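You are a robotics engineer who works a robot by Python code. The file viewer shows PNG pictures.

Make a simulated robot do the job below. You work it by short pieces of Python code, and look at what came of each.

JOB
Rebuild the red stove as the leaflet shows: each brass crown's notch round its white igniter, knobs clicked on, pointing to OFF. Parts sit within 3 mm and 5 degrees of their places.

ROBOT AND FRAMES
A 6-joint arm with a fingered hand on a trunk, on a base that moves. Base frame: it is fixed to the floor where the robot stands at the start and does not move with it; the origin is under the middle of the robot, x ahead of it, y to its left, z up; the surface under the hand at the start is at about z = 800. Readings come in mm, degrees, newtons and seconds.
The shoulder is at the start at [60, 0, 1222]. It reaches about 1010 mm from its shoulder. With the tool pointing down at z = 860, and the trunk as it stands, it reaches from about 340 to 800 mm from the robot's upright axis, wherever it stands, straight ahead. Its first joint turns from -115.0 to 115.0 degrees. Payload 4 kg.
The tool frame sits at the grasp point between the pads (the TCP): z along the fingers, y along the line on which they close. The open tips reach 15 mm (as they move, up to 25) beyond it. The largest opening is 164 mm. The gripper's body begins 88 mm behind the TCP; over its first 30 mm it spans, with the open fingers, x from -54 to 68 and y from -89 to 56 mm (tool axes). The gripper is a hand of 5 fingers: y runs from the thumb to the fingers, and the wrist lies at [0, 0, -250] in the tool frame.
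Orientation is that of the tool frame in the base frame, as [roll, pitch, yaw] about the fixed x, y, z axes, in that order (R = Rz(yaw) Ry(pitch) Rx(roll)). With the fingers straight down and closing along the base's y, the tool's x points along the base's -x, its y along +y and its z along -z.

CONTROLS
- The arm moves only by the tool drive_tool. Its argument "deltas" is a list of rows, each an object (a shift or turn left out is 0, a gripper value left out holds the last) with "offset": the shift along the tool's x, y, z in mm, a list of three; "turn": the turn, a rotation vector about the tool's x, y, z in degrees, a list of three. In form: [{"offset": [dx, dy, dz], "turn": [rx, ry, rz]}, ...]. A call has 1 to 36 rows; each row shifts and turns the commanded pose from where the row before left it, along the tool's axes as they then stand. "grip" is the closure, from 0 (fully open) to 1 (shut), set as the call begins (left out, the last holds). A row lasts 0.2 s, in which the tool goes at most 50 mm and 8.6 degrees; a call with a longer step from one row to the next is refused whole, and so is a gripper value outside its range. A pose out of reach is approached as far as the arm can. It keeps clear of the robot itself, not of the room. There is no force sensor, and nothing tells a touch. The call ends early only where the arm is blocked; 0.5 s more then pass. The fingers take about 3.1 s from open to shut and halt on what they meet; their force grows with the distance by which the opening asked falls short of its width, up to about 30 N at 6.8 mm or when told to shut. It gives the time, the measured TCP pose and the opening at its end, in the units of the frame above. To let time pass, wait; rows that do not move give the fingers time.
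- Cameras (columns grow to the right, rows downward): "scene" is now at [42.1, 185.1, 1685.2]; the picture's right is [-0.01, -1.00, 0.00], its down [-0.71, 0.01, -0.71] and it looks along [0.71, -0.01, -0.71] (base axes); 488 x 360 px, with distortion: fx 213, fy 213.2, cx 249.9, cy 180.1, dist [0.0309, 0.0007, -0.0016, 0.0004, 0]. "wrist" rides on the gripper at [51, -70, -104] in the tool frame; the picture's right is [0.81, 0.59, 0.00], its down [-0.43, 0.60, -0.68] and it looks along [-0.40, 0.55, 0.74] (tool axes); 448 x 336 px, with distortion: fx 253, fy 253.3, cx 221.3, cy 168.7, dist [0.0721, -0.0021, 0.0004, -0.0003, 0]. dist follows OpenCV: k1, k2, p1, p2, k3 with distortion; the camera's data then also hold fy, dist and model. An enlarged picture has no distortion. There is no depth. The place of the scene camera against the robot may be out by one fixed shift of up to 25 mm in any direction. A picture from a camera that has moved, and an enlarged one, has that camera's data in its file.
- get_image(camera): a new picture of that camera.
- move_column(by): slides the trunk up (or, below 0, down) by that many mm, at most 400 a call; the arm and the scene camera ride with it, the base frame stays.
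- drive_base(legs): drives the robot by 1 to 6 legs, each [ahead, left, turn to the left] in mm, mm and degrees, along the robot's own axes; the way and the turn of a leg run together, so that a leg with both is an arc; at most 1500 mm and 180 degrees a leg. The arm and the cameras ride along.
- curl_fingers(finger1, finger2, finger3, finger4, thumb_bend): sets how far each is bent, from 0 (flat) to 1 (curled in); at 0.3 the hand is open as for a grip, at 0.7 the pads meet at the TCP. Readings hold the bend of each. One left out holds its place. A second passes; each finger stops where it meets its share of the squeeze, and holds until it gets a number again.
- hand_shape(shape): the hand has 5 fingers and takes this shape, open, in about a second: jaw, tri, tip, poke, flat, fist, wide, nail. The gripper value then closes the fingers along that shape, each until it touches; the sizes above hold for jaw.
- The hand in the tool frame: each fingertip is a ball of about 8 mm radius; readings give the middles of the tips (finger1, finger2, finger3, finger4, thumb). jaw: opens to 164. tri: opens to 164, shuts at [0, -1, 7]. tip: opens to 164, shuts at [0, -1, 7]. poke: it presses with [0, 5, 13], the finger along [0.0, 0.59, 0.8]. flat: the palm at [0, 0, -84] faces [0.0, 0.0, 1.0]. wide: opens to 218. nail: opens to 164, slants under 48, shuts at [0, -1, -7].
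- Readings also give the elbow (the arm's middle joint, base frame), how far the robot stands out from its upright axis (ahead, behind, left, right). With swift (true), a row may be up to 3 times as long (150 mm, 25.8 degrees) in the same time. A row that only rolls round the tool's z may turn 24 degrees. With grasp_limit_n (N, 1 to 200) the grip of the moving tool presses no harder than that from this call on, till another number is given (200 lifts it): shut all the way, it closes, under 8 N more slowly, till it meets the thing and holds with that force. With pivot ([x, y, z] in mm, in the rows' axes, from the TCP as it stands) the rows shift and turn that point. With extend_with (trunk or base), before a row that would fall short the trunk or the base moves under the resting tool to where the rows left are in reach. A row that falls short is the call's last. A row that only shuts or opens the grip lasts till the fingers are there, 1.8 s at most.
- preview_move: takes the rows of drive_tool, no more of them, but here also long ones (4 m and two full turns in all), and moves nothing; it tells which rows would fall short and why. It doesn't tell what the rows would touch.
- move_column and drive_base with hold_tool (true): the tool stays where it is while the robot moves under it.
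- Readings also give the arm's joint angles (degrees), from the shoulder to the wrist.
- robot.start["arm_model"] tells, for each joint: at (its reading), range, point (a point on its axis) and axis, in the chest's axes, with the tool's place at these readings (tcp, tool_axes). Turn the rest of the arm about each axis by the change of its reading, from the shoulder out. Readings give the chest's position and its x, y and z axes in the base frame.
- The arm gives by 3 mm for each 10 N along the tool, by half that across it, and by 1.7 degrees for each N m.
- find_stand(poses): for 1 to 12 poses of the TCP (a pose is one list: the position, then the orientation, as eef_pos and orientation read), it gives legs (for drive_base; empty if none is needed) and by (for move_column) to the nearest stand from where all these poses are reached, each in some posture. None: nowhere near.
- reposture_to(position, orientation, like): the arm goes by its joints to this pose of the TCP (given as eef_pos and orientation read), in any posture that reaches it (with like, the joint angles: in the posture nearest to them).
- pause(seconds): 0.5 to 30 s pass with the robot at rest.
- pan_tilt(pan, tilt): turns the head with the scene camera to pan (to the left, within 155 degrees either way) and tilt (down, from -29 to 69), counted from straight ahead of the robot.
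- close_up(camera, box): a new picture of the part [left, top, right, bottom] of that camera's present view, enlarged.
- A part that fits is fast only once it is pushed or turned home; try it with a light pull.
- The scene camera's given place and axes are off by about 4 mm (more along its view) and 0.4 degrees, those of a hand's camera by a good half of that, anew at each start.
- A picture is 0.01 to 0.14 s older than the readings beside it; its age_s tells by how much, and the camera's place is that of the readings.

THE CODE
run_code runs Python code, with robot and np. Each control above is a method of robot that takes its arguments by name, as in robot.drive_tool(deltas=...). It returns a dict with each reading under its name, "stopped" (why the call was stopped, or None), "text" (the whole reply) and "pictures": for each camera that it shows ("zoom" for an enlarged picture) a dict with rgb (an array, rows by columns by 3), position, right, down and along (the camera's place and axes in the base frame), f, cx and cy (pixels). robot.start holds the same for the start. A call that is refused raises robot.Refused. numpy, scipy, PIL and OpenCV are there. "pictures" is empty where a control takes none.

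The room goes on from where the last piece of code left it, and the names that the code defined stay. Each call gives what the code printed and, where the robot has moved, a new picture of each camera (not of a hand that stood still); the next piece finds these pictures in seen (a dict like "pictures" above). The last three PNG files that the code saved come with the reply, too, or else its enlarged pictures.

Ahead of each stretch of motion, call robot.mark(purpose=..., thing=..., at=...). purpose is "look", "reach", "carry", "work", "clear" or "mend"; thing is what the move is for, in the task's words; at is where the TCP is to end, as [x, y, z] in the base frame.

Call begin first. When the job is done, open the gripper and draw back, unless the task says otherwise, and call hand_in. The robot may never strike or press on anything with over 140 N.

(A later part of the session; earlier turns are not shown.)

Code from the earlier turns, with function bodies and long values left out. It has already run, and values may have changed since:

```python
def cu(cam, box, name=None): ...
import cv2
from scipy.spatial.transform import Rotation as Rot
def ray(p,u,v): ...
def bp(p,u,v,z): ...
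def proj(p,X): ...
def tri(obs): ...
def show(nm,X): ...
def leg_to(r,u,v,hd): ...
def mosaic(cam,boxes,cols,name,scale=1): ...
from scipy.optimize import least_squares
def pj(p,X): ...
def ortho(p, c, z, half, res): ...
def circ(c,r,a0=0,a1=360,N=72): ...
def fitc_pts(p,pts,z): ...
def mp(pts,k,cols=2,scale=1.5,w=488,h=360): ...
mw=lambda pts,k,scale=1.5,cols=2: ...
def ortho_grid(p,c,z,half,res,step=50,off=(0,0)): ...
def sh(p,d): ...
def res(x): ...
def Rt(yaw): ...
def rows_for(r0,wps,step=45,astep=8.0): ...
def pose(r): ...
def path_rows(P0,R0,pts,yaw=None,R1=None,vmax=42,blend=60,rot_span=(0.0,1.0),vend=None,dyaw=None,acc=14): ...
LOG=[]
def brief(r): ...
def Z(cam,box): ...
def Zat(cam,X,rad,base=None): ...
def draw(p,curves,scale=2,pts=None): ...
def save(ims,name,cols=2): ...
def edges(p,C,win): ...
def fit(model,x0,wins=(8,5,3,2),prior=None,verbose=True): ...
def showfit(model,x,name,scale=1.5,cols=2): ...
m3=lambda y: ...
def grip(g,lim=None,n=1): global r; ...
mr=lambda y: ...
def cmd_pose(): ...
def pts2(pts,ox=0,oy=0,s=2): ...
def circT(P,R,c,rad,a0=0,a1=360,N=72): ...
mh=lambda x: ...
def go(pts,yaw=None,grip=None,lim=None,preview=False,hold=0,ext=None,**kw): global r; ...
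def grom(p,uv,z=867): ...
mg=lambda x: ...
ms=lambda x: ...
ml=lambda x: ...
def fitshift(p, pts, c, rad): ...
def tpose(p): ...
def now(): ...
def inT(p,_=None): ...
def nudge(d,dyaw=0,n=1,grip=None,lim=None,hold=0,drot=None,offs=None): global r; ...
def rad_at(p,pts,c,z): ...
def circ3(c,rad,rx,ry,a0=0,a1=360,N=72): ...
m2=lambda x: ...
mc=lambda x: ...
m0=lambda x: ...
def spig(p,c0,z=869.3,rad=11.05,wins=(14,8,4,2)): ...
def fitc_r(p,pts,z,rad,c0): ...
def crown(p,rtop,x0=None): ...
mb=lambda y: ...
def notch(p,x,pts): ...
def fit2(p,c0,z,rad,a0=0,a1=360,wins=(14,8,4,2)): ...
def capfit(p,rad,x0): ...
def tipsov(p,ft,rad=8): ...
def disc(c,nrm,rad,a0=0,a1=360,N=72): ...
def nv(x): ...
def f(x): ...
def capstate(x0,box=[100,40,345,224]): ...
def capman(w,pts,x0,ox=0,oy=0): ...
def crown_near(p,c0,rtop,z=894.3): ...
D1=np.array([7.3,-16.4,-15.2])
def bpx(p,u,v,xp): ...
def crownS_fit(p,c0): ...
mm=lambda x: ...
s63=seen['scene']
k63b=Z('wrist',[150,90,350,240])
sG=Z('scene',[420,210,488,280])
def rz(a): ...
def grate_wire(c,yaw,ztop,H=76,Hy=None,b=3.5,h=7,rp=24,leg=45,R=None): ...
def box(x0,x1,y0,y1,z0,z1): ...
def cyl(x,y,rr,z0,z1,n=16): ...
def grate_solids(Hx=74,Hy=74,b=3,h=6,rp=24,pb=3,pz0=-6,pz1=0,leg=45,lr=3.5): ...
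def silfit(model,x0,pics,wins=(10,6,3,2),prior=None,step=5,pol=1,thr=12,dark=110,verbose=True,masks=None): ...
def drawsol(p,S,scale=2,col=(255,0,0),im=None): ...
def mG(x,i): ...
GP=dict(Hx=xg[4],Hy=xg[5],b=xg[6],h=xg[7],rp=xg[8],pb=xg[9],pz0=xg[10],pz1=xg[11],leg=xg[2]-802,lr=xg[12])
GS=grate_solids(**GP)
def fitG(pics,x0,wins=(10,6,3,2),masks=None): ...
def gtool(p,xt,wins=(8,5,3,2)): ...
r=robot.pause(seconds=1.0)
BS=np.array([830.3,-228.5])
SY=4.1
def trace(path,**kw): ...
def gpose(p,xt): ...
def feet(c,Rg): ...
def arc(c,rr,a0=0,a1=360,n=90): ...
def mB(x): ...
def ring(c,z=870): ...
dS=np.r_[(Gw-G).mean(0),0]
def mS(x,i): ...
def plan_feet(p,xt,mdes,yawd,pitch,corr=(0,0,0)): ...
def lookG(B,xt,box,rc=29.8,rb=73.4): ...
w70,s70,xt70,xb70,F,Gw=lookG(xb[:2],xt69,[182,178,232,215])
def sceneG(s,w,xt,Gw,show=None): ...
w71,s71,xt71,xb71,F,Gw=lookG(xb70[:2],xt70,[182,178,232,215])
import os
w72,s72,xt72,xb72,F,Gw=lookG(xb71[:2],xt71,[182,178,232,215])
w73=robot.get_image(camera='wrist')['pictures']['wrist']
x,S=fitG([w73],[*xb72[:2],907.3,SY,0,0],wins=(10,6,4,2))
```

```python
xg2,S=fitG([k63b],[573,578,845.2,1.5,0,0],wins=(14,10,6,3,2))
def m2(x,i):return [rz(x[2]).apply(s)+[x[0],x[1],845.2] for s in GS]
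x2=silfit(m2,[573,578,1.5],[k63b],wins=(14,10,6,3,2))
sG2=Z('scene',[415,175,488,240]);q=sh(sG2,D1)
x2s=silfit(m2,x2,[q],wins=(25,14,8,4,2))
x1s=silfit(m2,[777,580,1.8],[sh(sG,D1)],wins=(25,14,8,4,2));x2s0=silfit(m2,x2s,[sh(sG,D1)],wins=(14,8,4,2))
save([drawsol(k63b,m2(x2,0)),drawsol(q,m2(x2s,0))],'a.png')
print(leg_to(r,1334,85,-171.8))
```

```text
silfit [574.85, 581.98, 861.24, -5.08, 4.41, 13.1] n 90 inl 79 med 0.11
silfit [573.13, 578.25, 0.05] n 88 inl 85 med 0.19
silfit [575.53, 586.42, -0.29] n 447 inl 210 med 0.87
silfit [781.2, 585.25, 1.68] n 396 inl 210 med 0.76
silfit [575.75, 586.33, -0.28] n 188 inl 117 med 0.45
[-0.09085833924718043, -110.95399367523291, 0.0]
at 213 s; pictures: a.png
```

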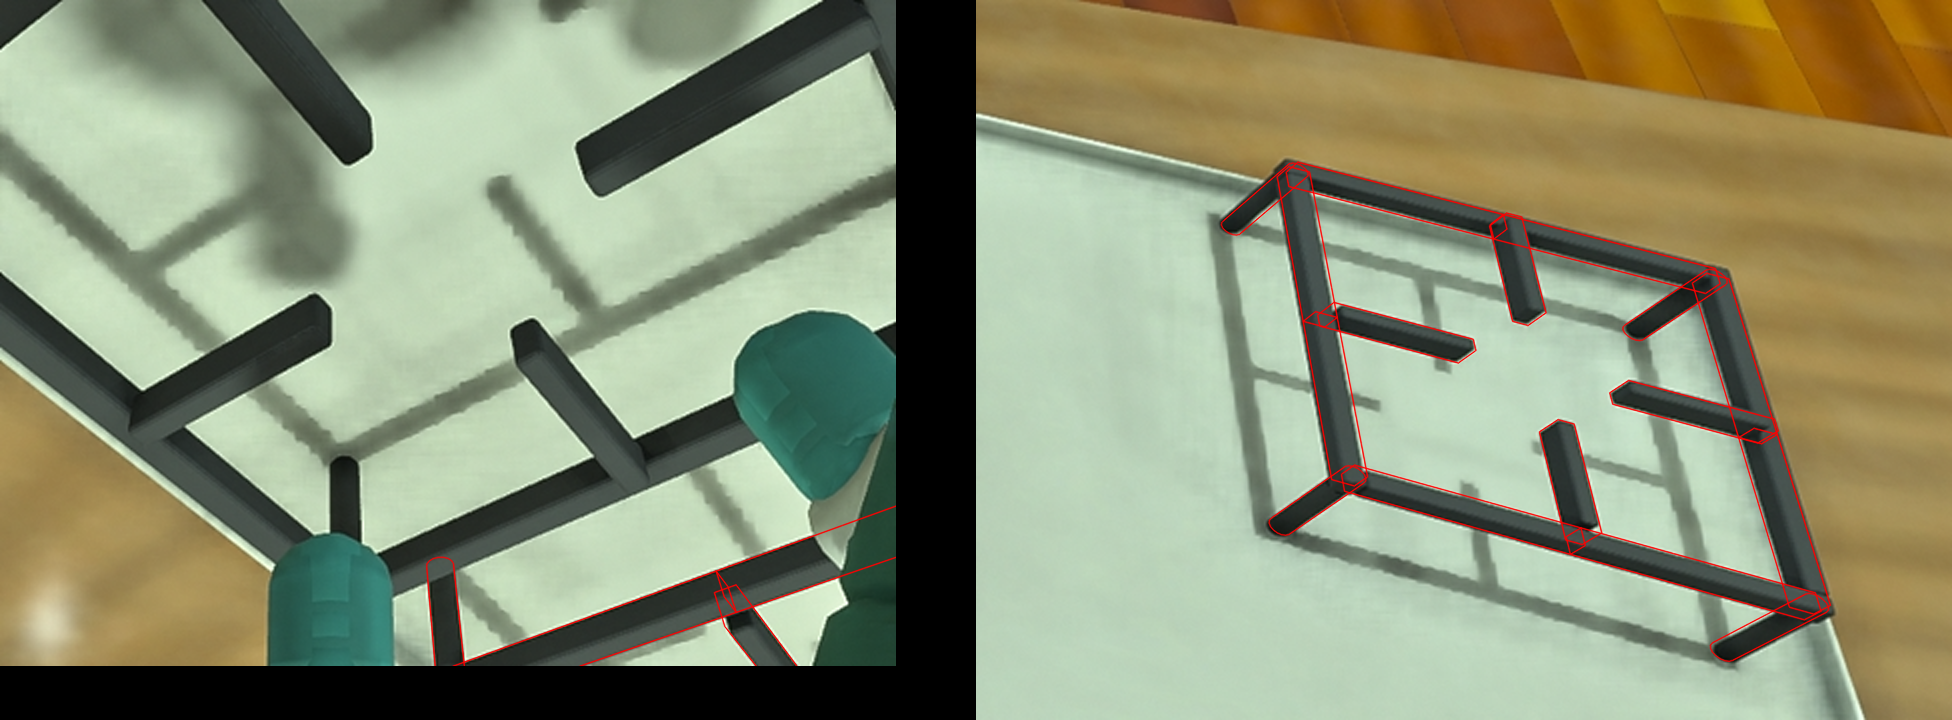

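```python
robot.mark(purpose='reach',thing='second grate',at=[606,580.5,849])
path=[[877,-434,1010],[845,-170,1098],[735,190,1098],[622,462,965],[619.7,469,903]]
T=trace(path,yaw=-90,blend=130,vmax=46);print(len(T)-1,T[(T[:,1]<230)&(T[:,1]>-90),2].min());print(np.round(T[:6],1))
go(path,yaw=-90,blend=130,vmax=46,preview=True)
go(path,yaw=-90,blend=130,vmax=46)
sA=Z('scene',[180,160,250,212]);save([cv2.resize(sA['rgb'],None,fx=2,fy=2,interpolation=cv2.INTER_CUBIC)],'a.png')
```

```text
27 1078.7843200153359
[[ 877.8 -432.4  913.3]
 [ 877.7 -432.6  925.5]
 [ 877.3 -431.   951.2]
 [ 875.  -415.2  986.8]
 [ 870.9 -382.9 1017.2]
 [ 866.1 -343.9 1038.4]]
27 every row is in reach
fingertips at the last pose, as now bent (base frame): [[654.0, 362.0, 908.0], [566.0, 430.0, 897.0], [566.0, 508.0, 897.0], [652.0, 572.0, 906.0], [687.0, 469.0, 897.0]]
t 219.5 pos [618.3, 467.6, 904.4] ori [-180.0, -0.1, -90.0] w 118.6 stopped None j [35.4, 71.9, 0.0, 43.4, 0.1, 64.6, -27.4] chest [1322.9, 140.9, 1222.5] {}
err [-1.4 -1.4  1.4] rows 27
at 220 s; pictures: scene, wrist, a.png
```

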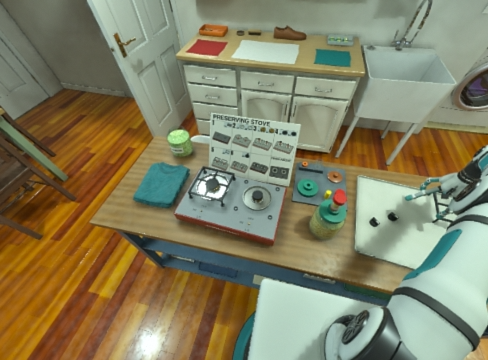

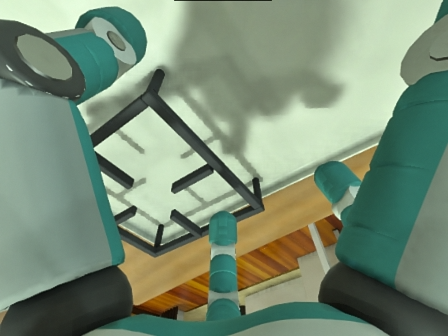

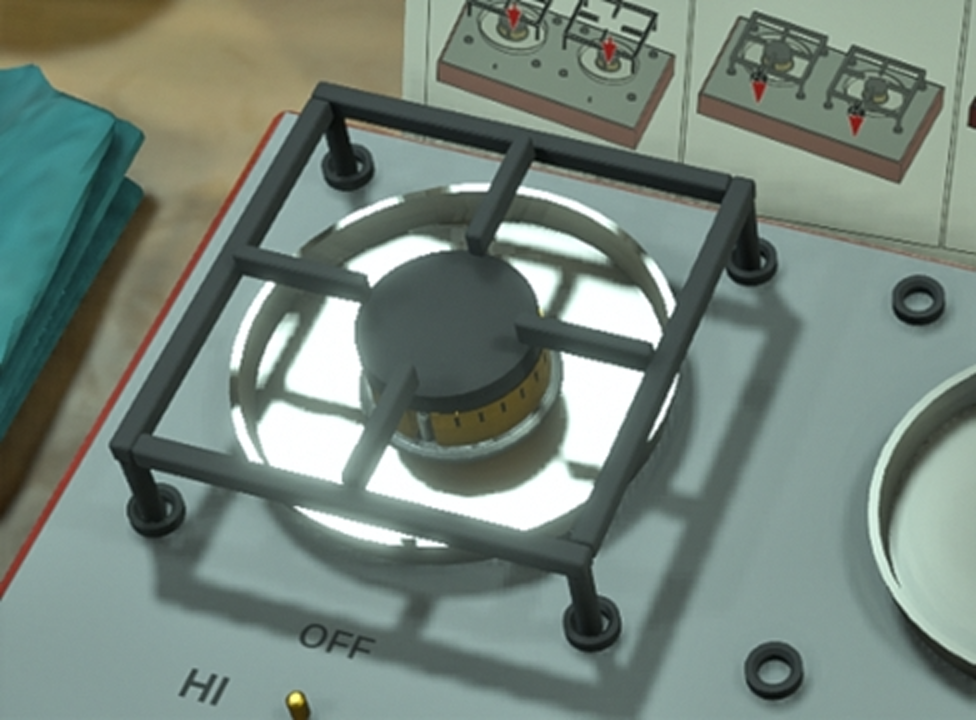

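```python
w74=seen['wrist'];x2w=silfit(m2,[573,580,0],[w74],wins=(10,6,3,2))
stL_M1=Z('scene',[183,192,233,229]);stS_M1=Z('scene',[228,203,278,240])
r=robot.drive_base(legs=[leg_to(r,1334,85,-171.8)]);LOG.append(r);print(r['text'])
w75=robot.get_image(camera='wrist')['pictures']['wrist']
x2b=silfit(m2,x2w,[w75],wins=(14,10,6,3,2));xg75,S=fitG([w75],[x2b[0],x2b[1],845.2,x2b[2],0,0],wins=(4,2))
save([drawsol(w75,S)],'b.png')
```

```text
silfit [572.52, 583.98, 0.22] n 222 inl 115 med 0.72
clock: 221.1
eef_pos: [603.1, 575.3, 903.9]
orientation: [-180.0, -0.1, -90.0]
width: 118.6
shape: tri
bend: [0.0, 0.41, 0.41, 0.0, 0.41]
fingertips: [[112.7, -35.3, -10.6], [39.9, 54.7, 6.6], [-38.9, 54.1, 6.2], [-113.5, -36.1, -11.1], [0.3, -66.3, 7.5]]
joint angles: [35.4, 72.0, 0.0, 43.3, 0.1, 64.7, -27.5]
elbow: [946.3, 397.8, 1293.3]
trunk travel left (down, up): [-750.0, 240.0]
robot x, y, heading: [1311.5, 250.5, -172.1]
stands out: [740.0, 321.0, 308.0, 544.0]
chest position: [1309.7, 248.4, 1221.0]
chest axes: [[-0.9904, -0.1379, -0.002], [0.1379, -0.9904, 0.0012], [-0.0022, 0.0009, 1.0]]
head pan, tilt: [12.1, 51.9]
silfit [574.25, 581.23, 0.18] n 340 inl 332 med 0.07
silfit [574.28, 581.23, 845.27, 0.18, -0.04, -0.01] n 340 inl 333 med 0.08
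at 221 s; pictures: scene, wrist, b.png
```

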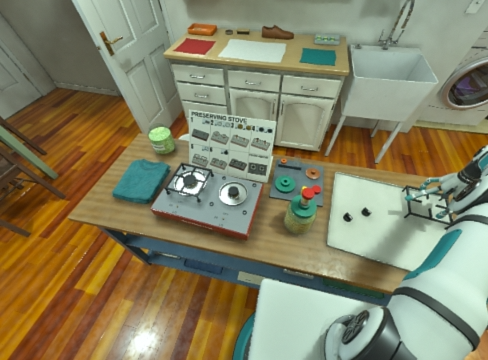

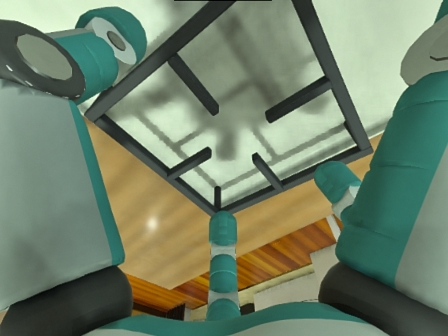

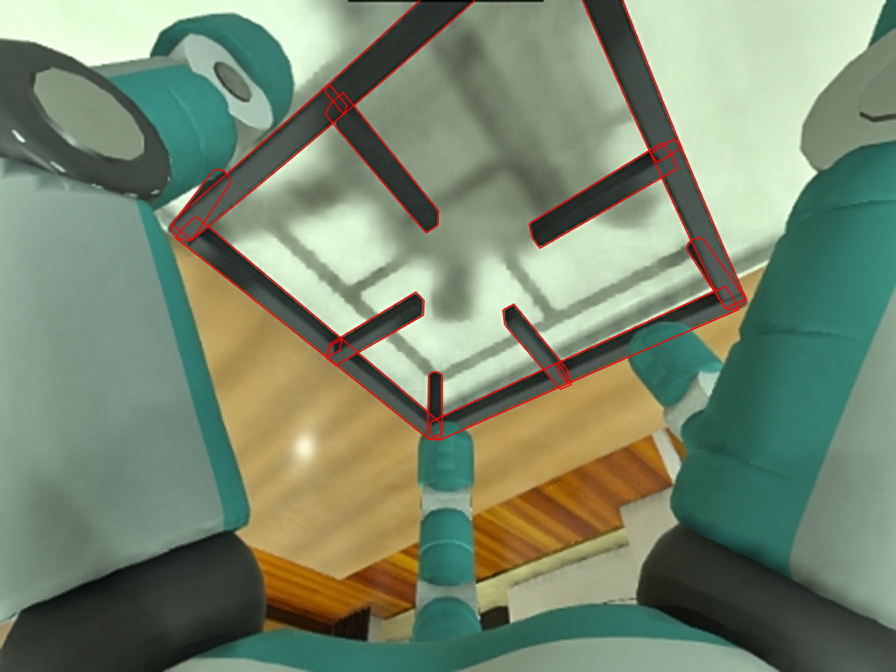

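```python
stL_M3=Z('scene',[160,185,210,222]);stS_M3=Z('scene',[202,197,252,234])
P0,R0=tpose(w75);Rd=Rt(xg75[3]-90+0.15)
tg=xg75[:3]-Rd.apply([0.8,32.6,3.1]);d=tg-P0;print(P0,tg,d,cmd_pose()[0])
nudge(None,offs=[d*[.4,.4,.15],d*[.45,.45,.33],d*[.15,.15,.3],d*[0,0,.16],d*[0,0,.06]],dyaw=xg75[3]-90+.15-R0.as_euler('xyz',degrees=True)[2])
w76=robot.get_image(camera='wrist')['pictures']['wrist']
xt76,im=gtool(w76,[0.8,32.6,3,0,0,0],wins=(14,8,5,3,2));save([im],'b.png')
```

```text
[602.6  575.66 903.31] [606.87 582.22 848.37] [  4.27   6.56 -54.94] [603.4  575.53 903.6 ]
t 222.5 pos [608.5, 583.8, 848.4] ori [-179.9, -0.1, -90.0] w 118.6 stopped None j [36.2, 78.5, 0.0, 39.3, 0.1, 62.3, -28.2] chest [1309.8, 248.0, 1221.0] {}
settled [606.78 583.53 848.24] [-179.91   -0.05  -89.84] moved [  4.18   7.86 -55.07] asked [  4.27   6.56 -54.94]
silfit [3.27, 33.5, 2.62, 0.13, 0.05, 0.06] n 354 inl 348 med 0.11
at 223 s; pictures: scene, wrist, b.png
```

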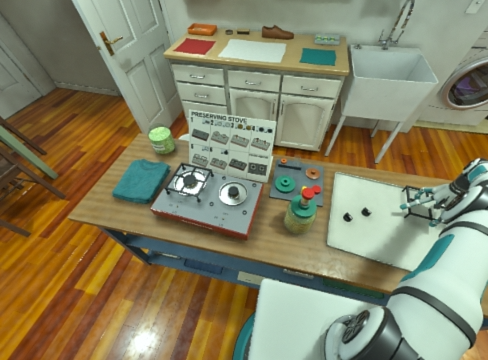

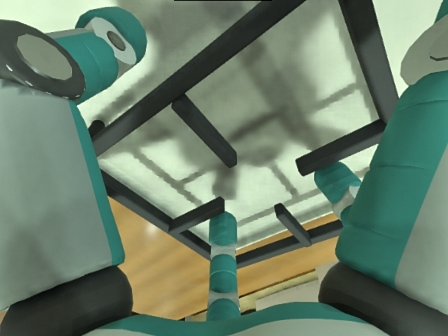

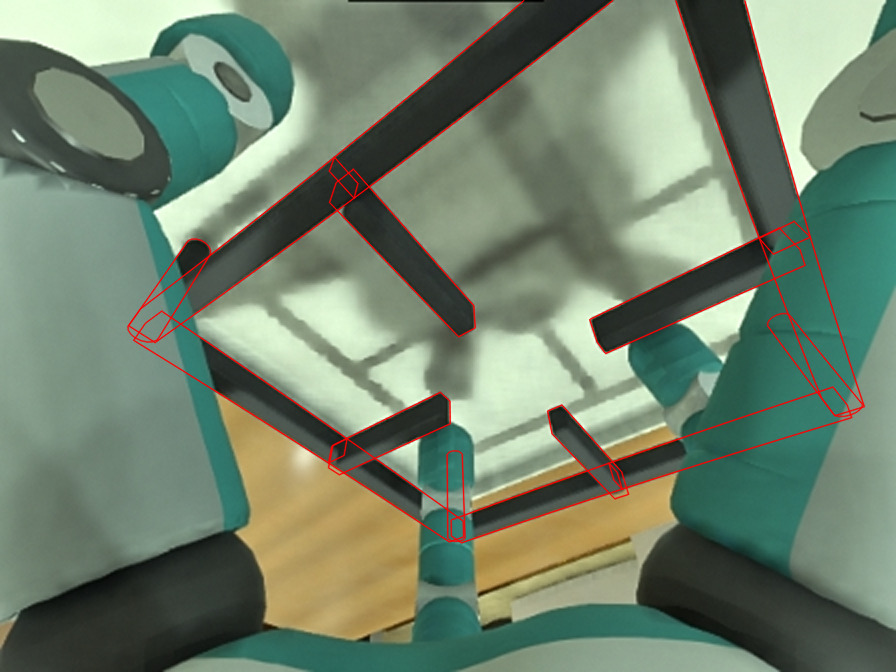

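```python
P,R=tpose(w76)
nudge(R.apply([1.9,0.6,0]),n=1)
grip(1.0,22)
w77=robot.get_image(camera='wrist')['pictures']['wrist']
xt77,im=gtool(w77,[0.8,32.6,2.7,0,0,0],wins=(8,5,3,2));save([im],'b.png')
```

```text
t 223.0 pos [607.4, 581.2, 848.0] ori [-180.0, -0.1, -90.0] w 118.6 stopped None j [36.0, 78.2, 0.0, 39.9, 0.1, 62.0, -28.1] chest [1309.8, 248.0, 1221.0] {}
settled [606.8  582.62 847.92] [-179.94   -0.    -89.93] moved [ 0.02 -0.91 -0.32] asked [-0.59 -1.9   0.  ]
t 224.9 pos [607.7, 581.3, 847.6] ori [-179.9, -0.1, -90.0] w 85.2 stopped None j [36.0, 78.2, 0.0, 39.8, 0.0, 62.0, -28.1] chest [1309.8, 248.0, 1221.0] {}
[[110.8, -35.7, -9.7], [28.1, 39.0, 6.9], [-28.9, 39.7, 5.8], [-110.6, -35.7, -8.3], [0.1, -52.4, 6.7]]
silfit [0.7, 33.09, 1.96, 0.11, 0.0, 0.04] n 337 inl 319 med 0.11
at 225 s; pictures: scene, wrist, b.png
```

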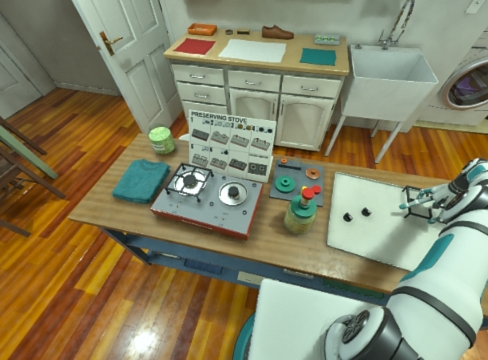

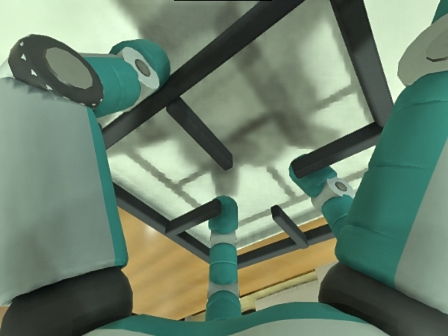

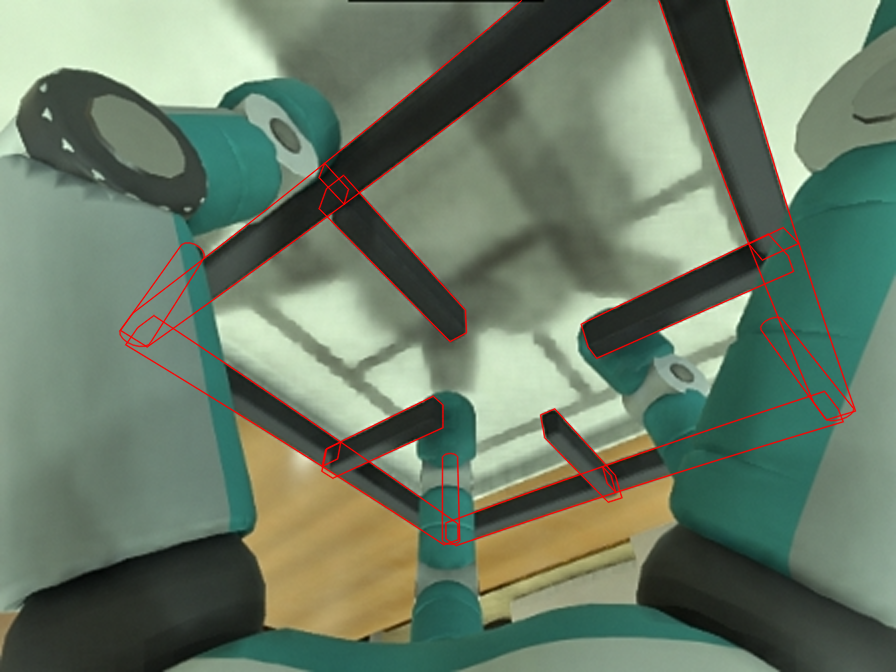

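```python
Rgt=Rot.from_euler('x',180,degrees=True)*rz(xt77[3])*Rot.from_euler('xy',xt77[4:6],degrees=True)
Rgd=rz(4.0)*Rot.from_euler('y',3.5,degrees=True)*rz(-90);Rd=Rgd*Rgt.inv()
mt=feet(xt77[:3],Rgt)[:2].mean(0);mS_=np.r_[BS,0]+rz(SY).apply([75,0,0])
tg=mS_+[0,0,884]-Rd.apply(mt);print(tg,Rd.as_euler('xyz',degrees=True))
robot.mark(purpose='carry',thing='second grate',at=(tg-[0,0,17]).tolist())
path=[[607.6,581,940],[640,480,1112],[835,-170,1118],[tg[0],tg[1]+2,1010],tg+[0,2,0]]
kw=dict(R1=Rd,blend=110,vmax=42,acc=7,rot_span=(0.2,0.9))
T=trace(path,**kw);zmin=T[(T[:,1]<240)&(T[:,1]>-100),2].min();print(len(T)-1,zmin);print(np.round(T[:6]))
go(path,preview=True,**kw)
def lookG2(B,xt,box,rc,rb,dz=21.5):
    w=robot.get_image(camera='wrist')['pictures']['wrist'];k=Z('wrist',[130,20,400,222]);s=Z('scene',box)
    xt,im=gtool(w,xt,wins=(12,8,5,3,2));return w,k,s,xt,im
if len(T)<=37 and zmin>1095:
    go(path,**kw)
    w78,k78,s78,xt78,im=lookG2(BS,xt77,[200,185,256,227],20,64)
    save([im,cv2.resize(k78['rgb'],None,fx=2,fy=2,interpolation=cv2.INTER_CUBIC)],'b.png');save([cv2.resize(s78['rgb'],None,fx=2,fy=2,interpolation=cv2.INTER_CUBIC)],'a.png')
```

```text
[ 865.95 -225.24  931.6 ] [176.5   -0.04 -86.11]
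32 1114.2486732801658
[[607. 580. 848.]
 [607. 580. 857.]
 [607. 580. 872.]
 [608. 579. 894.]
 [610. 574. 923.]
 [613. 563. 957.]]
32 every row is in reach
fingertips at the last pose, as now bent (base frame): [[909.0, -331.0, 938.0], [827.0, -254.0, 927.0], [823.0, -198.0, 928.0], [894.0, -110.0, 938.0], [917.0, -219.0, 921.0]]
t 231.8 pos [864.2, -223.5, 937.0] ori [175.9, 0.0, -86.5] w 40.3 stopped None j [-43.2, 44.8, 0.0, 90.1, -4.5, 42.3, 50.9] chest [1311.0, 245.1, 1221.4] {}
err [-1.75 -0.26  5.4 ] rows 32
silfit [0.91, 30.38, -2.57, 2.45, 3.07, -0.52] n 57 inl 32 med 0.58
at 232 s; pictures: scene, wrist, b.png, a.png
```

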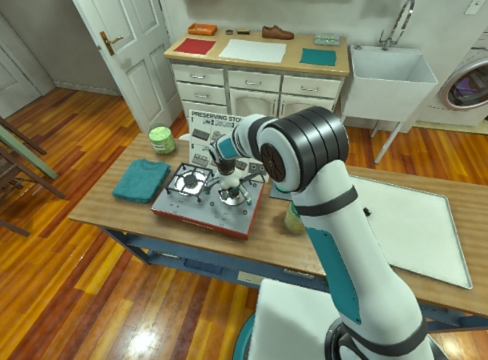

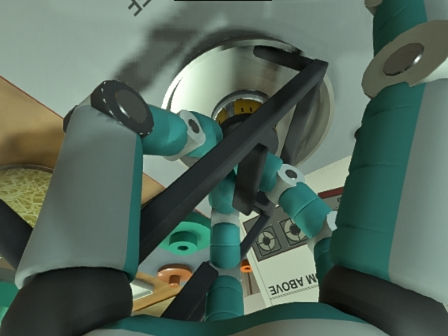

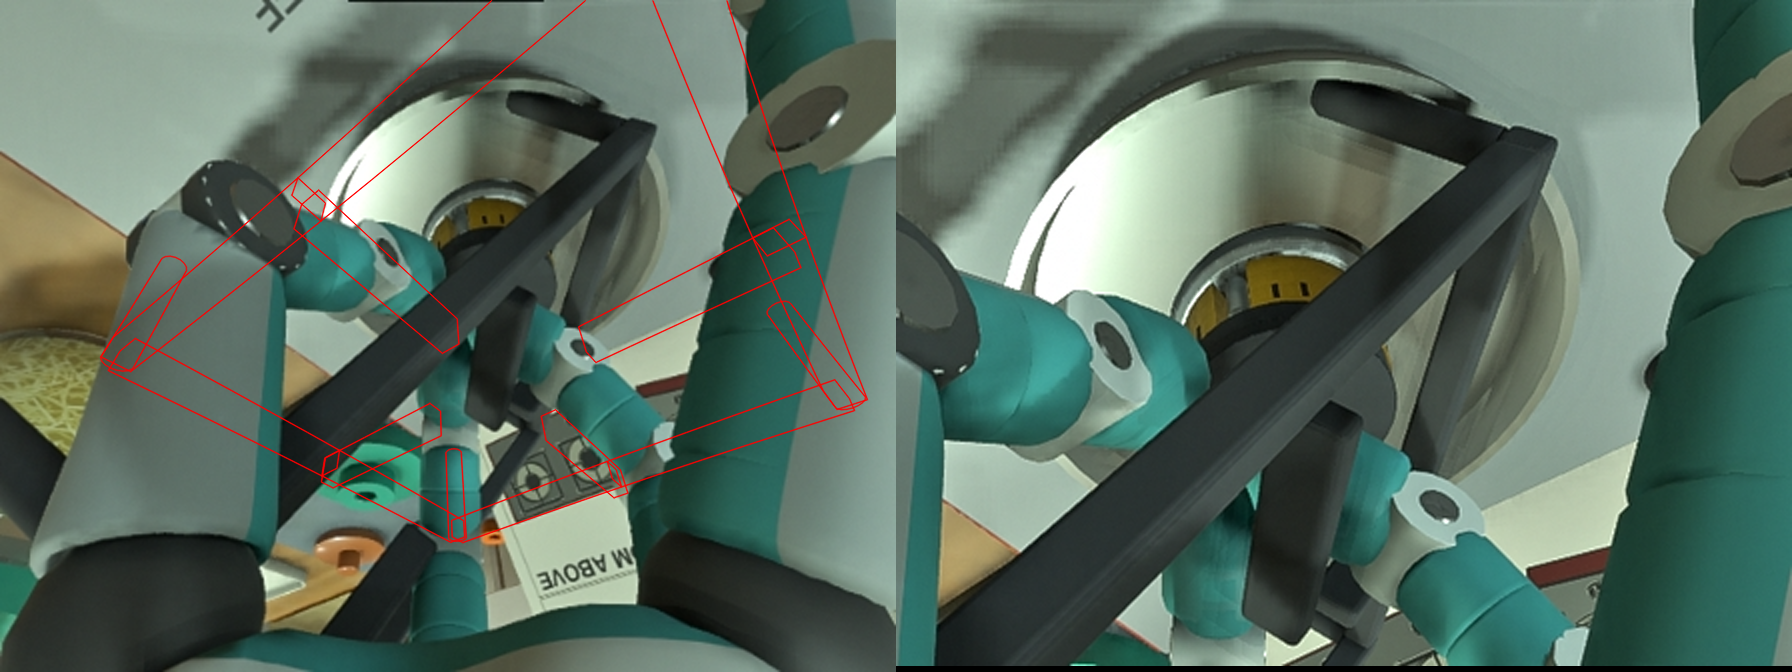

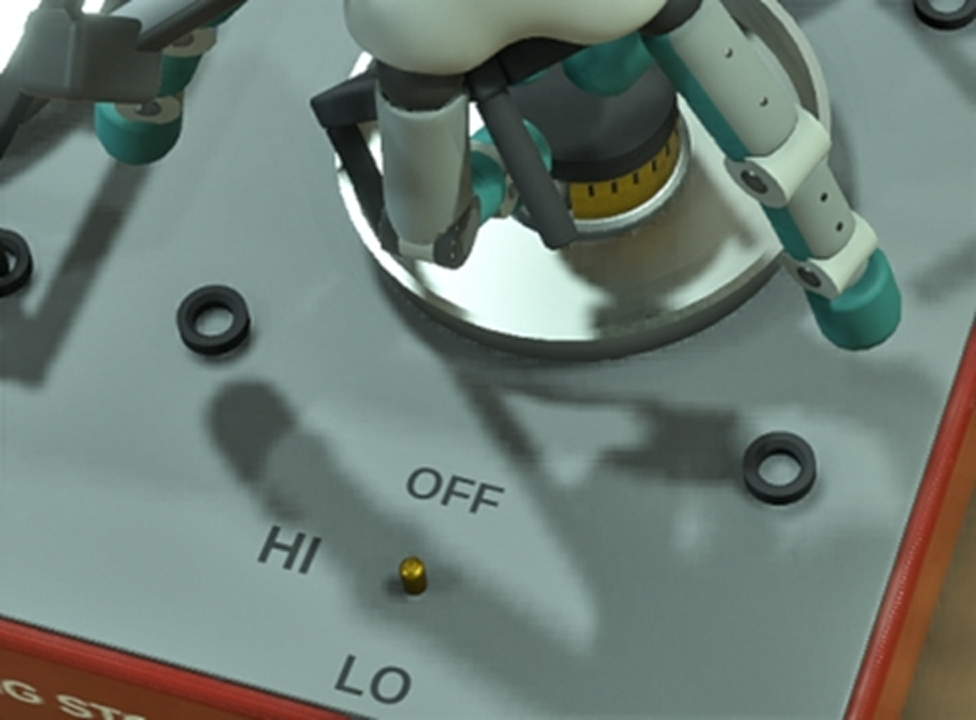

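```python
print(r['text'])
sa=Z('scene',[195,150,285,217]);sb=Z('scene',[150,140,330,260])
save([cv2.resize(sa['rgb'],None,fx=2,fy=2,interpolation=cv2.INTER_CUBIC)],'a.png');save([cv2.resize(sb['rgb'],None,fx=2,fy=2,interpolation=cv2.INTER_CUBIC)],'c.png')
save([cv2.resize(w78['rgb'],None,fx=3,fy=3,interpolation=cv2.INTER_CUBIC)],'b.png')
```

```text
clock: 231.8
eef_pos: [864.2, -223.5, 937.0]
orientation: [175.9, 0.0, -86.5]
width: 40.3
shape: tri
bend: [0.27, 0.71, 0.68, 0.27, 0.62]
fingertips: [[89.0, -28.6, 4.9], [7.7, 9.5, -1.5], [-8.9, 15.6, -0.1], [-88.5, -29.3, 4.7], [-0.5, -13.2, -3.0]]
joint angles: [-43.2, 44.8, 0.0, 90.1, -4.5, 42.3, 50.9]
elbow: [1077.4, 25.0, 1446.7]
joints allow a turn about the tool's z of: [120.0, -220.0]
trunk travel left (down, up): [-750.0, 240.0]
robot x, y, heading: [1311.5, 250.6, -172.1]
stands out: [566.0, 321.0, 507.0, 308.0]
chest position: [1311.0, 245.1, 1221.4]
chest axes: [[-0.9904, -0.1379, -0.001], [0.1379, -0.9904, -0.0015], [-0.0008, -0.0016, 1.0]]
head pan, tilt: [12.1, 51.9]
at 232 s; pictures: a.png, c.png, b.png
```

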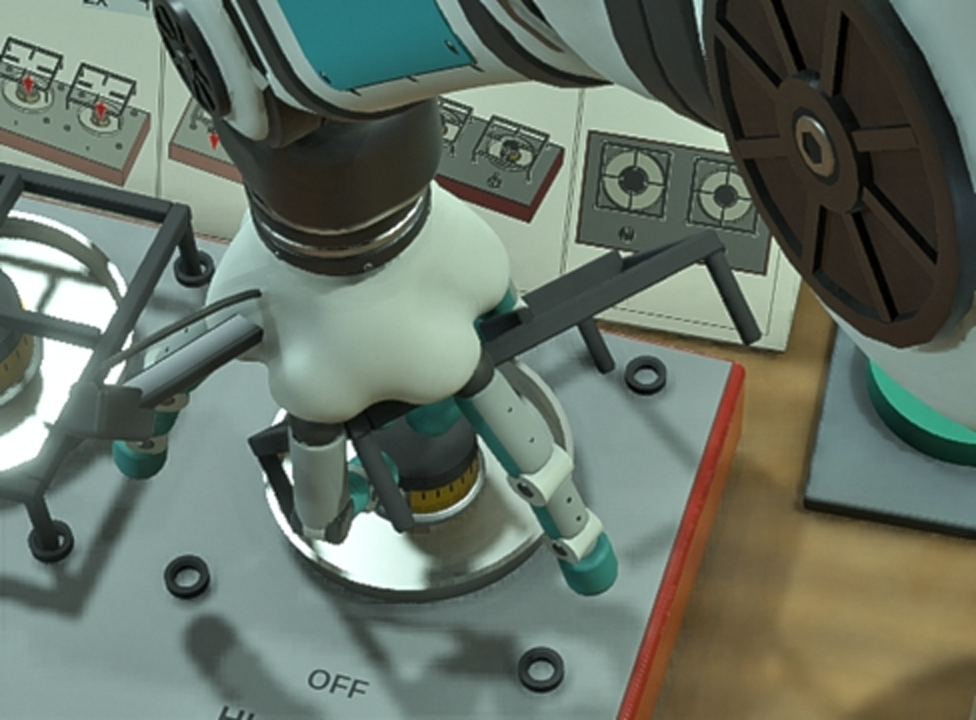

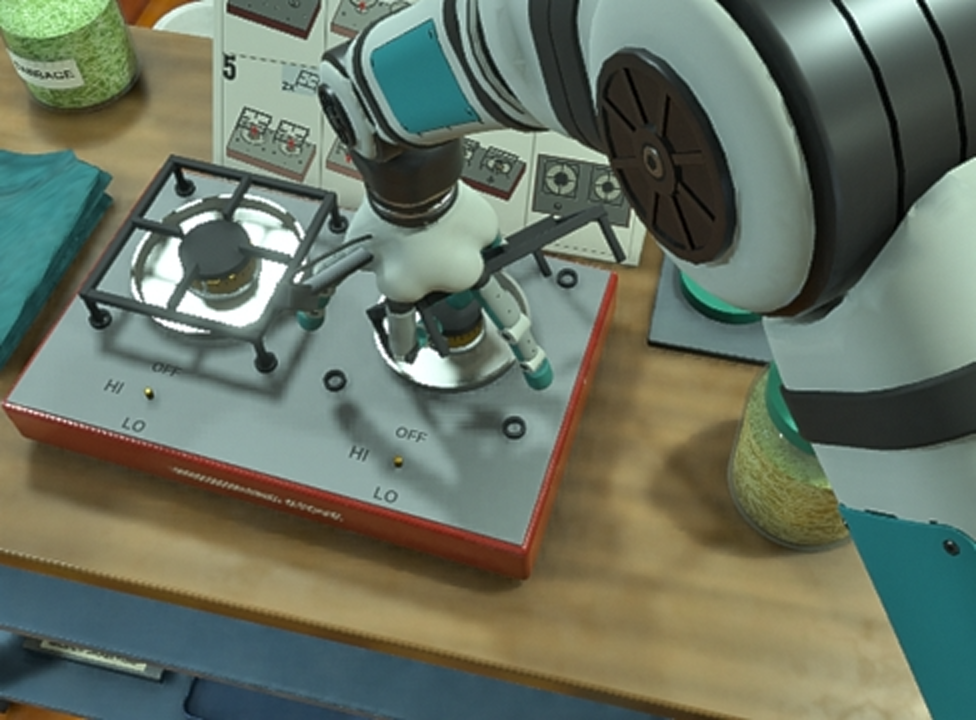

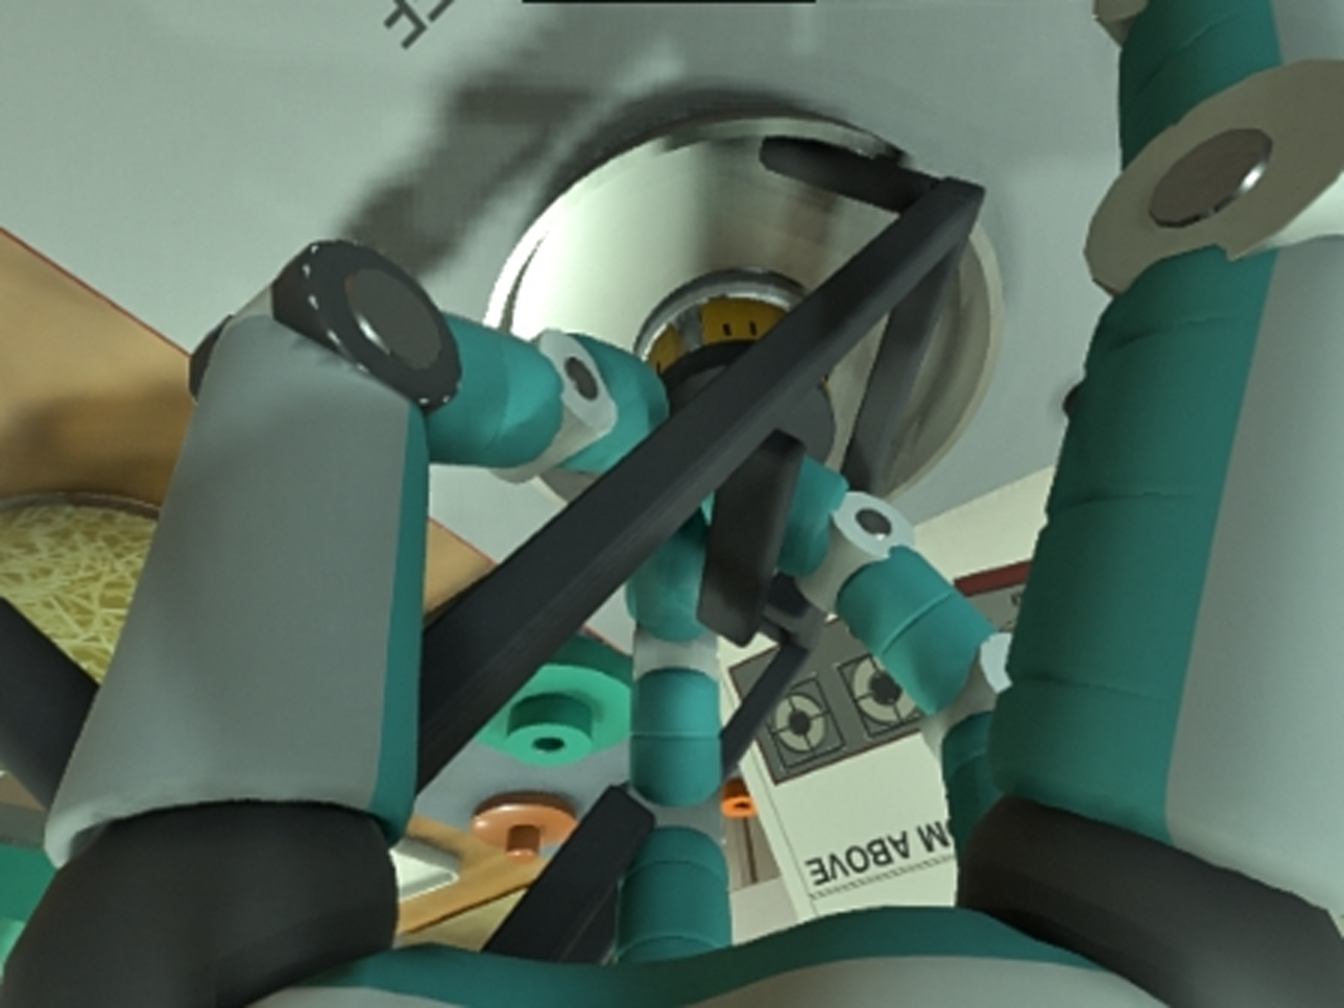

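```python
H=GP['Hx'];Lg=GP['leg']
# scene shift at this stand, from the two free front grommets
Gs=np.array([rz(SY).apply([75,b*75,0])+np.r_[BS,870] for b in(-1,1)])
q=sh(s78,D1+dS)
xr=silfit(lambda x,i:[cyl(x[0],x[1],8.9,864,870,20),cyl(x[2],x[3],8.9,864,870,20)],np.r_[Gs[0,:2],Gs[1,:2]],[q],wins=(14,8,4,2),step=3,dark=130)
dS3=dS+np.r_[(Gs[:,:2]-xr.reshape(2,2)).mean(0),0];print(Gs,dS3)
qa=sh(sa,D1+dS3)
# grate frame: x to the stove's front, y to the robot's right (as it should sit)
obs=[(w78,(962/3,195/3),[H,-H,-2]),(w78,(768/3,155/3),[H,-H,-Lg]),(w78,(728/3,622/3),[26.5,0,0]),
     (qa,(258/2,443/2),[H,-H,-2]),(qa,(360/2,425/2),[H,H,-2]),(qa,(403/2,524/2),[H,H,-Lg]),(qa,(712/2,242/2),[-H,H,-2]),(qa,(751/2,338/2),[-H,H,-Lg]),(qa,(606/2,366/2),[-H,-H,-Lg])]
def res(x):
    R=Rot.from_rotvec(np.radians(x[3:]));return np.concatenate([(pj(p,[R.apply(X)+x[:3]])[0]-np.array(u)) for p,u,X in obs])
s=least_squares(res,[810,-190,950,40,0,0],loss='soft_l1');print(s.x,np.round(s.fun,1))
def mF(x,i):
    R=Rot.from_rotvec(np.radians(x[3:6]));return [R.apply(s_)+x[:3] for s_ in GS]
xF=silfit(mF,s.x,[w78,qa],wins=(5,3,2),step=3)
RF=Rot.from_rotvec(np.radians(xF[3:]));print('ypr',RF.as_euler('ZYX',degrees=True),'normal',RF.apply([0,0,1]))
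for nm,X in dict(FL=[H,-H],FR=[H,H],BR=[-H,H],BLf=[-H,-H]).items():print(nm,'corner',RF.apply([*X,-3.6])+xF[:3],'foot',RF.apply([*X,-Lg])+xF[:3])
save([drawsol(w78,mF(xF,0))],'b.png');save([drawsol(qa,mF(xF,0))],'a.png')
```

```text
silfit [909.2, -297.79, 899.83, -148.49] n 88 inl 84 med 0.2
[[ 910.47 -297.95  870.  ]
 [ 899.75 -148.33  870.  ]] [-3.94  1.31  0.  ]
[ 820.3  -206.88  954.93   49.86  -16.86  -32.53] [-0.   1.   0.6 -6.  -2.  -0.9  0.1 -1.5 -1.7 -1.5  3.2  2.  -2.5 -2.   2.1 -0.   0.2  0.3]
silfit [819.48, -206.25, 954.96, 50.43, -17.2, -33.78] n 508 inl 276 med 0.69
ypr [-36.64  -0.51  52.44] normal [-0.48 -0.63  0.61]
FL corner [ 854.57 -285.85  893.9 ] foot [ 873.46 -260.81  869.78]
FR corner [ 908.37 -211.73 1012.98] foot [ 927.26 -186.69  988.86]
BR corner [ 787.82 -122.08 1011.64] foot [806.71 -97.04 987.52]
BLf corner [ 734.03 -196.21  892.55] foot [ 752.92 -171.17  868.43]
at 232 s; pictures: b.png, a.png
```

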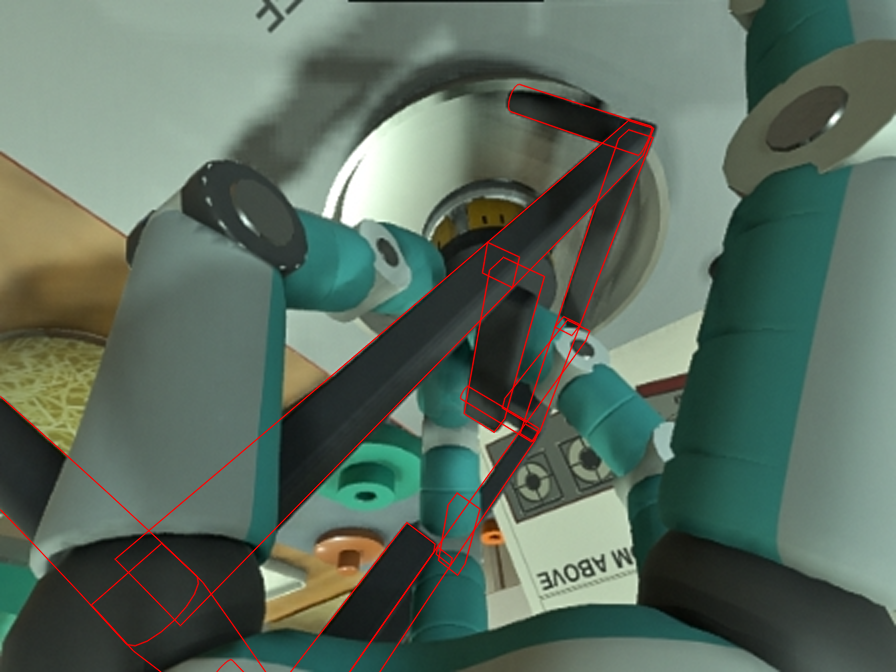

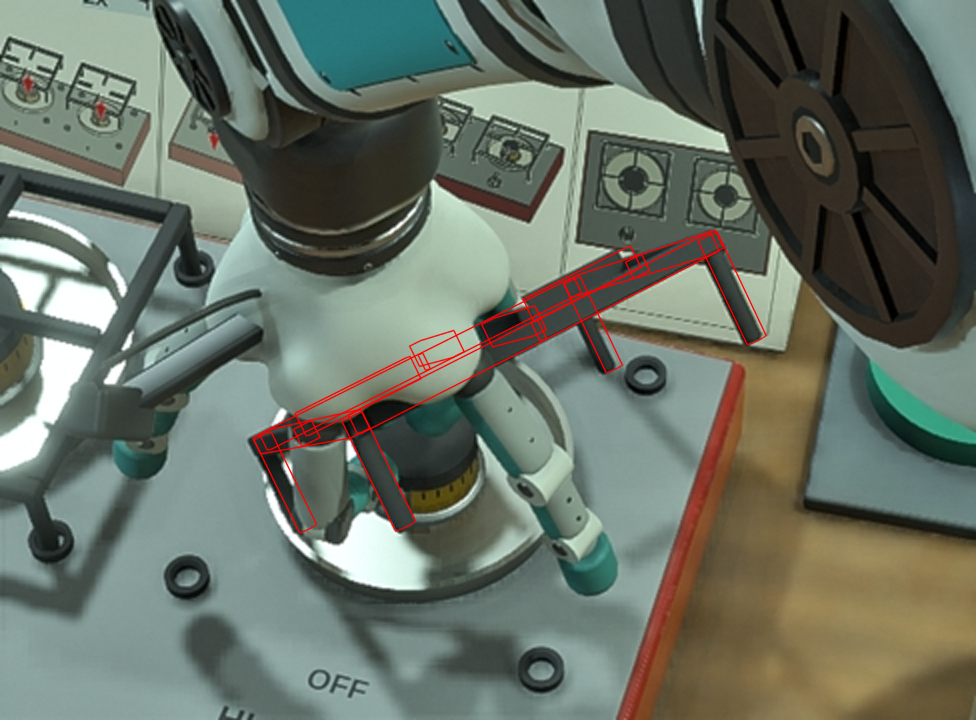

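```python
s77=seen['scene']
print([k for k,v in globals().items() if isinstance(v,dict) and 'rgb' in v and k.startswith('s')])
sj=Z('scene',[265,160,345,240])
# jar foot and grey tray corner now against the picture from the first stand
def ortho(p,x0,x1,y0,y1,z,res=0.7):
    X,Y=np.meshgrid(np.arange(x0,x1,res),np.arange(y0,y1,res),indexing='ij');uv=pj(p,np.c_[X.ravel(),Y.ravel(),np.full(X.size,z)]).astype(np.float32)
    return cv2.remap(p['rgb'],uv[:,0].reshape(X.shape),uv[:,1].reshape(X.shape),cv2.INTER_CUBIC)
a=ortho(sh(s63,D1+dS),620,960,-220,160,800);b=ortho(sh(sb,D1+dS3),620,960,-220,160,800)
save([a,b],'a.png')
xb_=fit(lambda x:[(k78,arc([x[0],x[1],877],x[2],-120,60))],[*BS,64],wins=(8,5,3,2))
save([draw(k78,[arc([*BS,877],64),arc([*BS,898.5],21)])],'b.png')
```

```text
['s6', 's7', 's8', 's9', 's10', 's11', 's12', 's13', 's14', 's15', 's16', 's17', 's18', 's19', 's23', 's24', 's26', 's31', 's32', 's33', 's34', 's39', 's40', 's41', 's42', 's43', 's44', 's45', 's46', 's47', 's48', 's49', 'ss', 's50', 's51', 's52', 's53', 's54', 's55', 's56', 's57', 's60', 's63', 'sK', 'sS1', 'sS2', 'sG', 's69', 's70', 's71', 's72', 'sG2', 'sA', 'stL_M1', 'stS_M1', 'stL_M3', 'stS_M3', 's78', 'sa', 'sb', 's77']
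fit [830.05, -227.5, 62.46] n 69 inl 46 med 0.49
at 232 s; pictures: a.png, b.png
```

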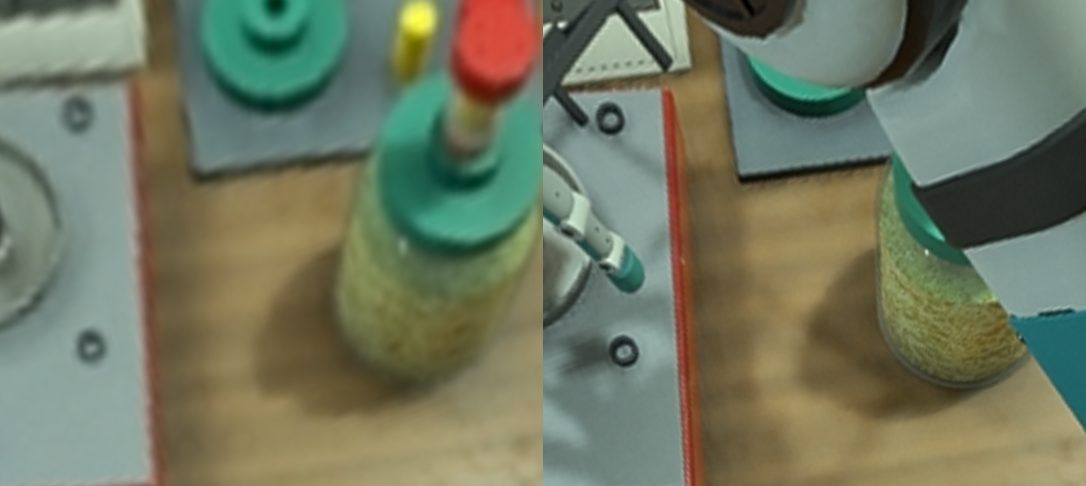

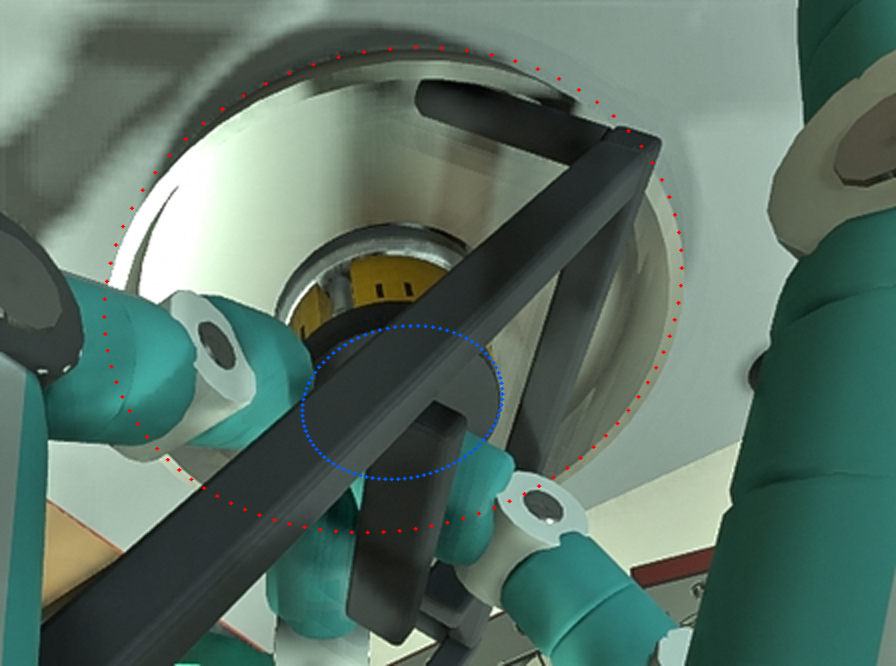

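```python
robot.mark(purpose='mend',thing='second grate',at=[866,-223,957])
def gfree(w,s,x0t,wins=(8,5,3,2),dsh=None):
    """x0t: pose of the grate in the tool frame (pos, rotvec); returns tool and base pose"""
    P,R=tpose(w);x0=np.r_[P+R.apply(x0t[:3]),np.degrees((R*Rot.from_rotvec(np.radians(x0t[3:]))).as_rotvec())]
    pics=[w]+([sh(s,D1+(dS3 if dsh is None else dsh))] if s is not None else [])
    x=silfit(mF,x0,pics,wins=wins,step=3);Rg=Rot.from_rotvec(np.radians(x[3:]))
    print('ypr',Rg.as_euler('ZYX',degrees=True))
    for nm,X in dict(FL=[H,-H],FR=[H,H],BR=[-H,H],BL=[-H,-H]).items():print(nm,'corner',np.round(Rg.apply([*X,-3.6])+x[:3]),'foot',np.round(Rg.apply([*X,-Lg])+x[:3]))
    save([drawsol(p,mF(x,0)) for p in pics],'b.png')
    return np.r_[R.inv().apply(x[:3]-P),np.degrees((R.inv()*Rg).as_rotvec())],x
P,R=tpose(w78);xFt=np.r_[R.inv().apply(xF[:3]-P),np.degrees((R.inv()*RF).as_rotvec())];print(xFt)
nudge(None,offs=[[0,0,4],[0,0,5],[0,0,6],[0,0,6],[0,0,4]],hold=1);print(r['fingertips'])
w79=robot.get_image(camera='wrist')['pictures']['wrist'];s79=Z('scene',[195,150,285,217])
xFt79,xF79=gfree(w79,s79,xFt);print(xFt79)
```

```text
[ -19.77   42.76  -15.97 -113.98   55.11  -23.98]
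t 233.5 pos [865.9, -224.5, 957.4] ori [176.2, 0.2, -86.3] w 11.2 stopped None j [-43.3, 42.5, 0.0, 90.4, -4.0, 44.6, 50.4] chest [1310.9, 243.8, 1221.0] {}
settled [ 865.54 -224.7   956.65] [176.17   0.29 -86.34] moved [ 3.42 -1.35 20.75] asked [ 0.  0. 25.]
[[89.0, -28.6, 4.9], [6.3, 2.4, 2.5], [-4.5, 4.8, 4.3], [-88.5, -29.3, 4.7], [-0.5, -6.2, 0.9]]
silfit [821.77, -209.47, 972.69, 49.84, -20.89, -32.71] n 254 inl 145 med 0.57
ypr [-37.36  -4.07  53.13]
FL corner [ 859. -291.  916.] foot [ 880. -267.  892.]
FR corner [ 907. -214. 1036.] foot [ 928. -190. 1012.]
BR corner [ 788. -123. 1025.] foot [ 809.  -99. 1001.]
BL corner [ 740. -200.  905.] foot [ 761. -176.  882.]
[ -18.07   43.67  -13.06 -112.54   55.5   -20.07]
at 234 s; pictures: scene, wrist, b.png
```

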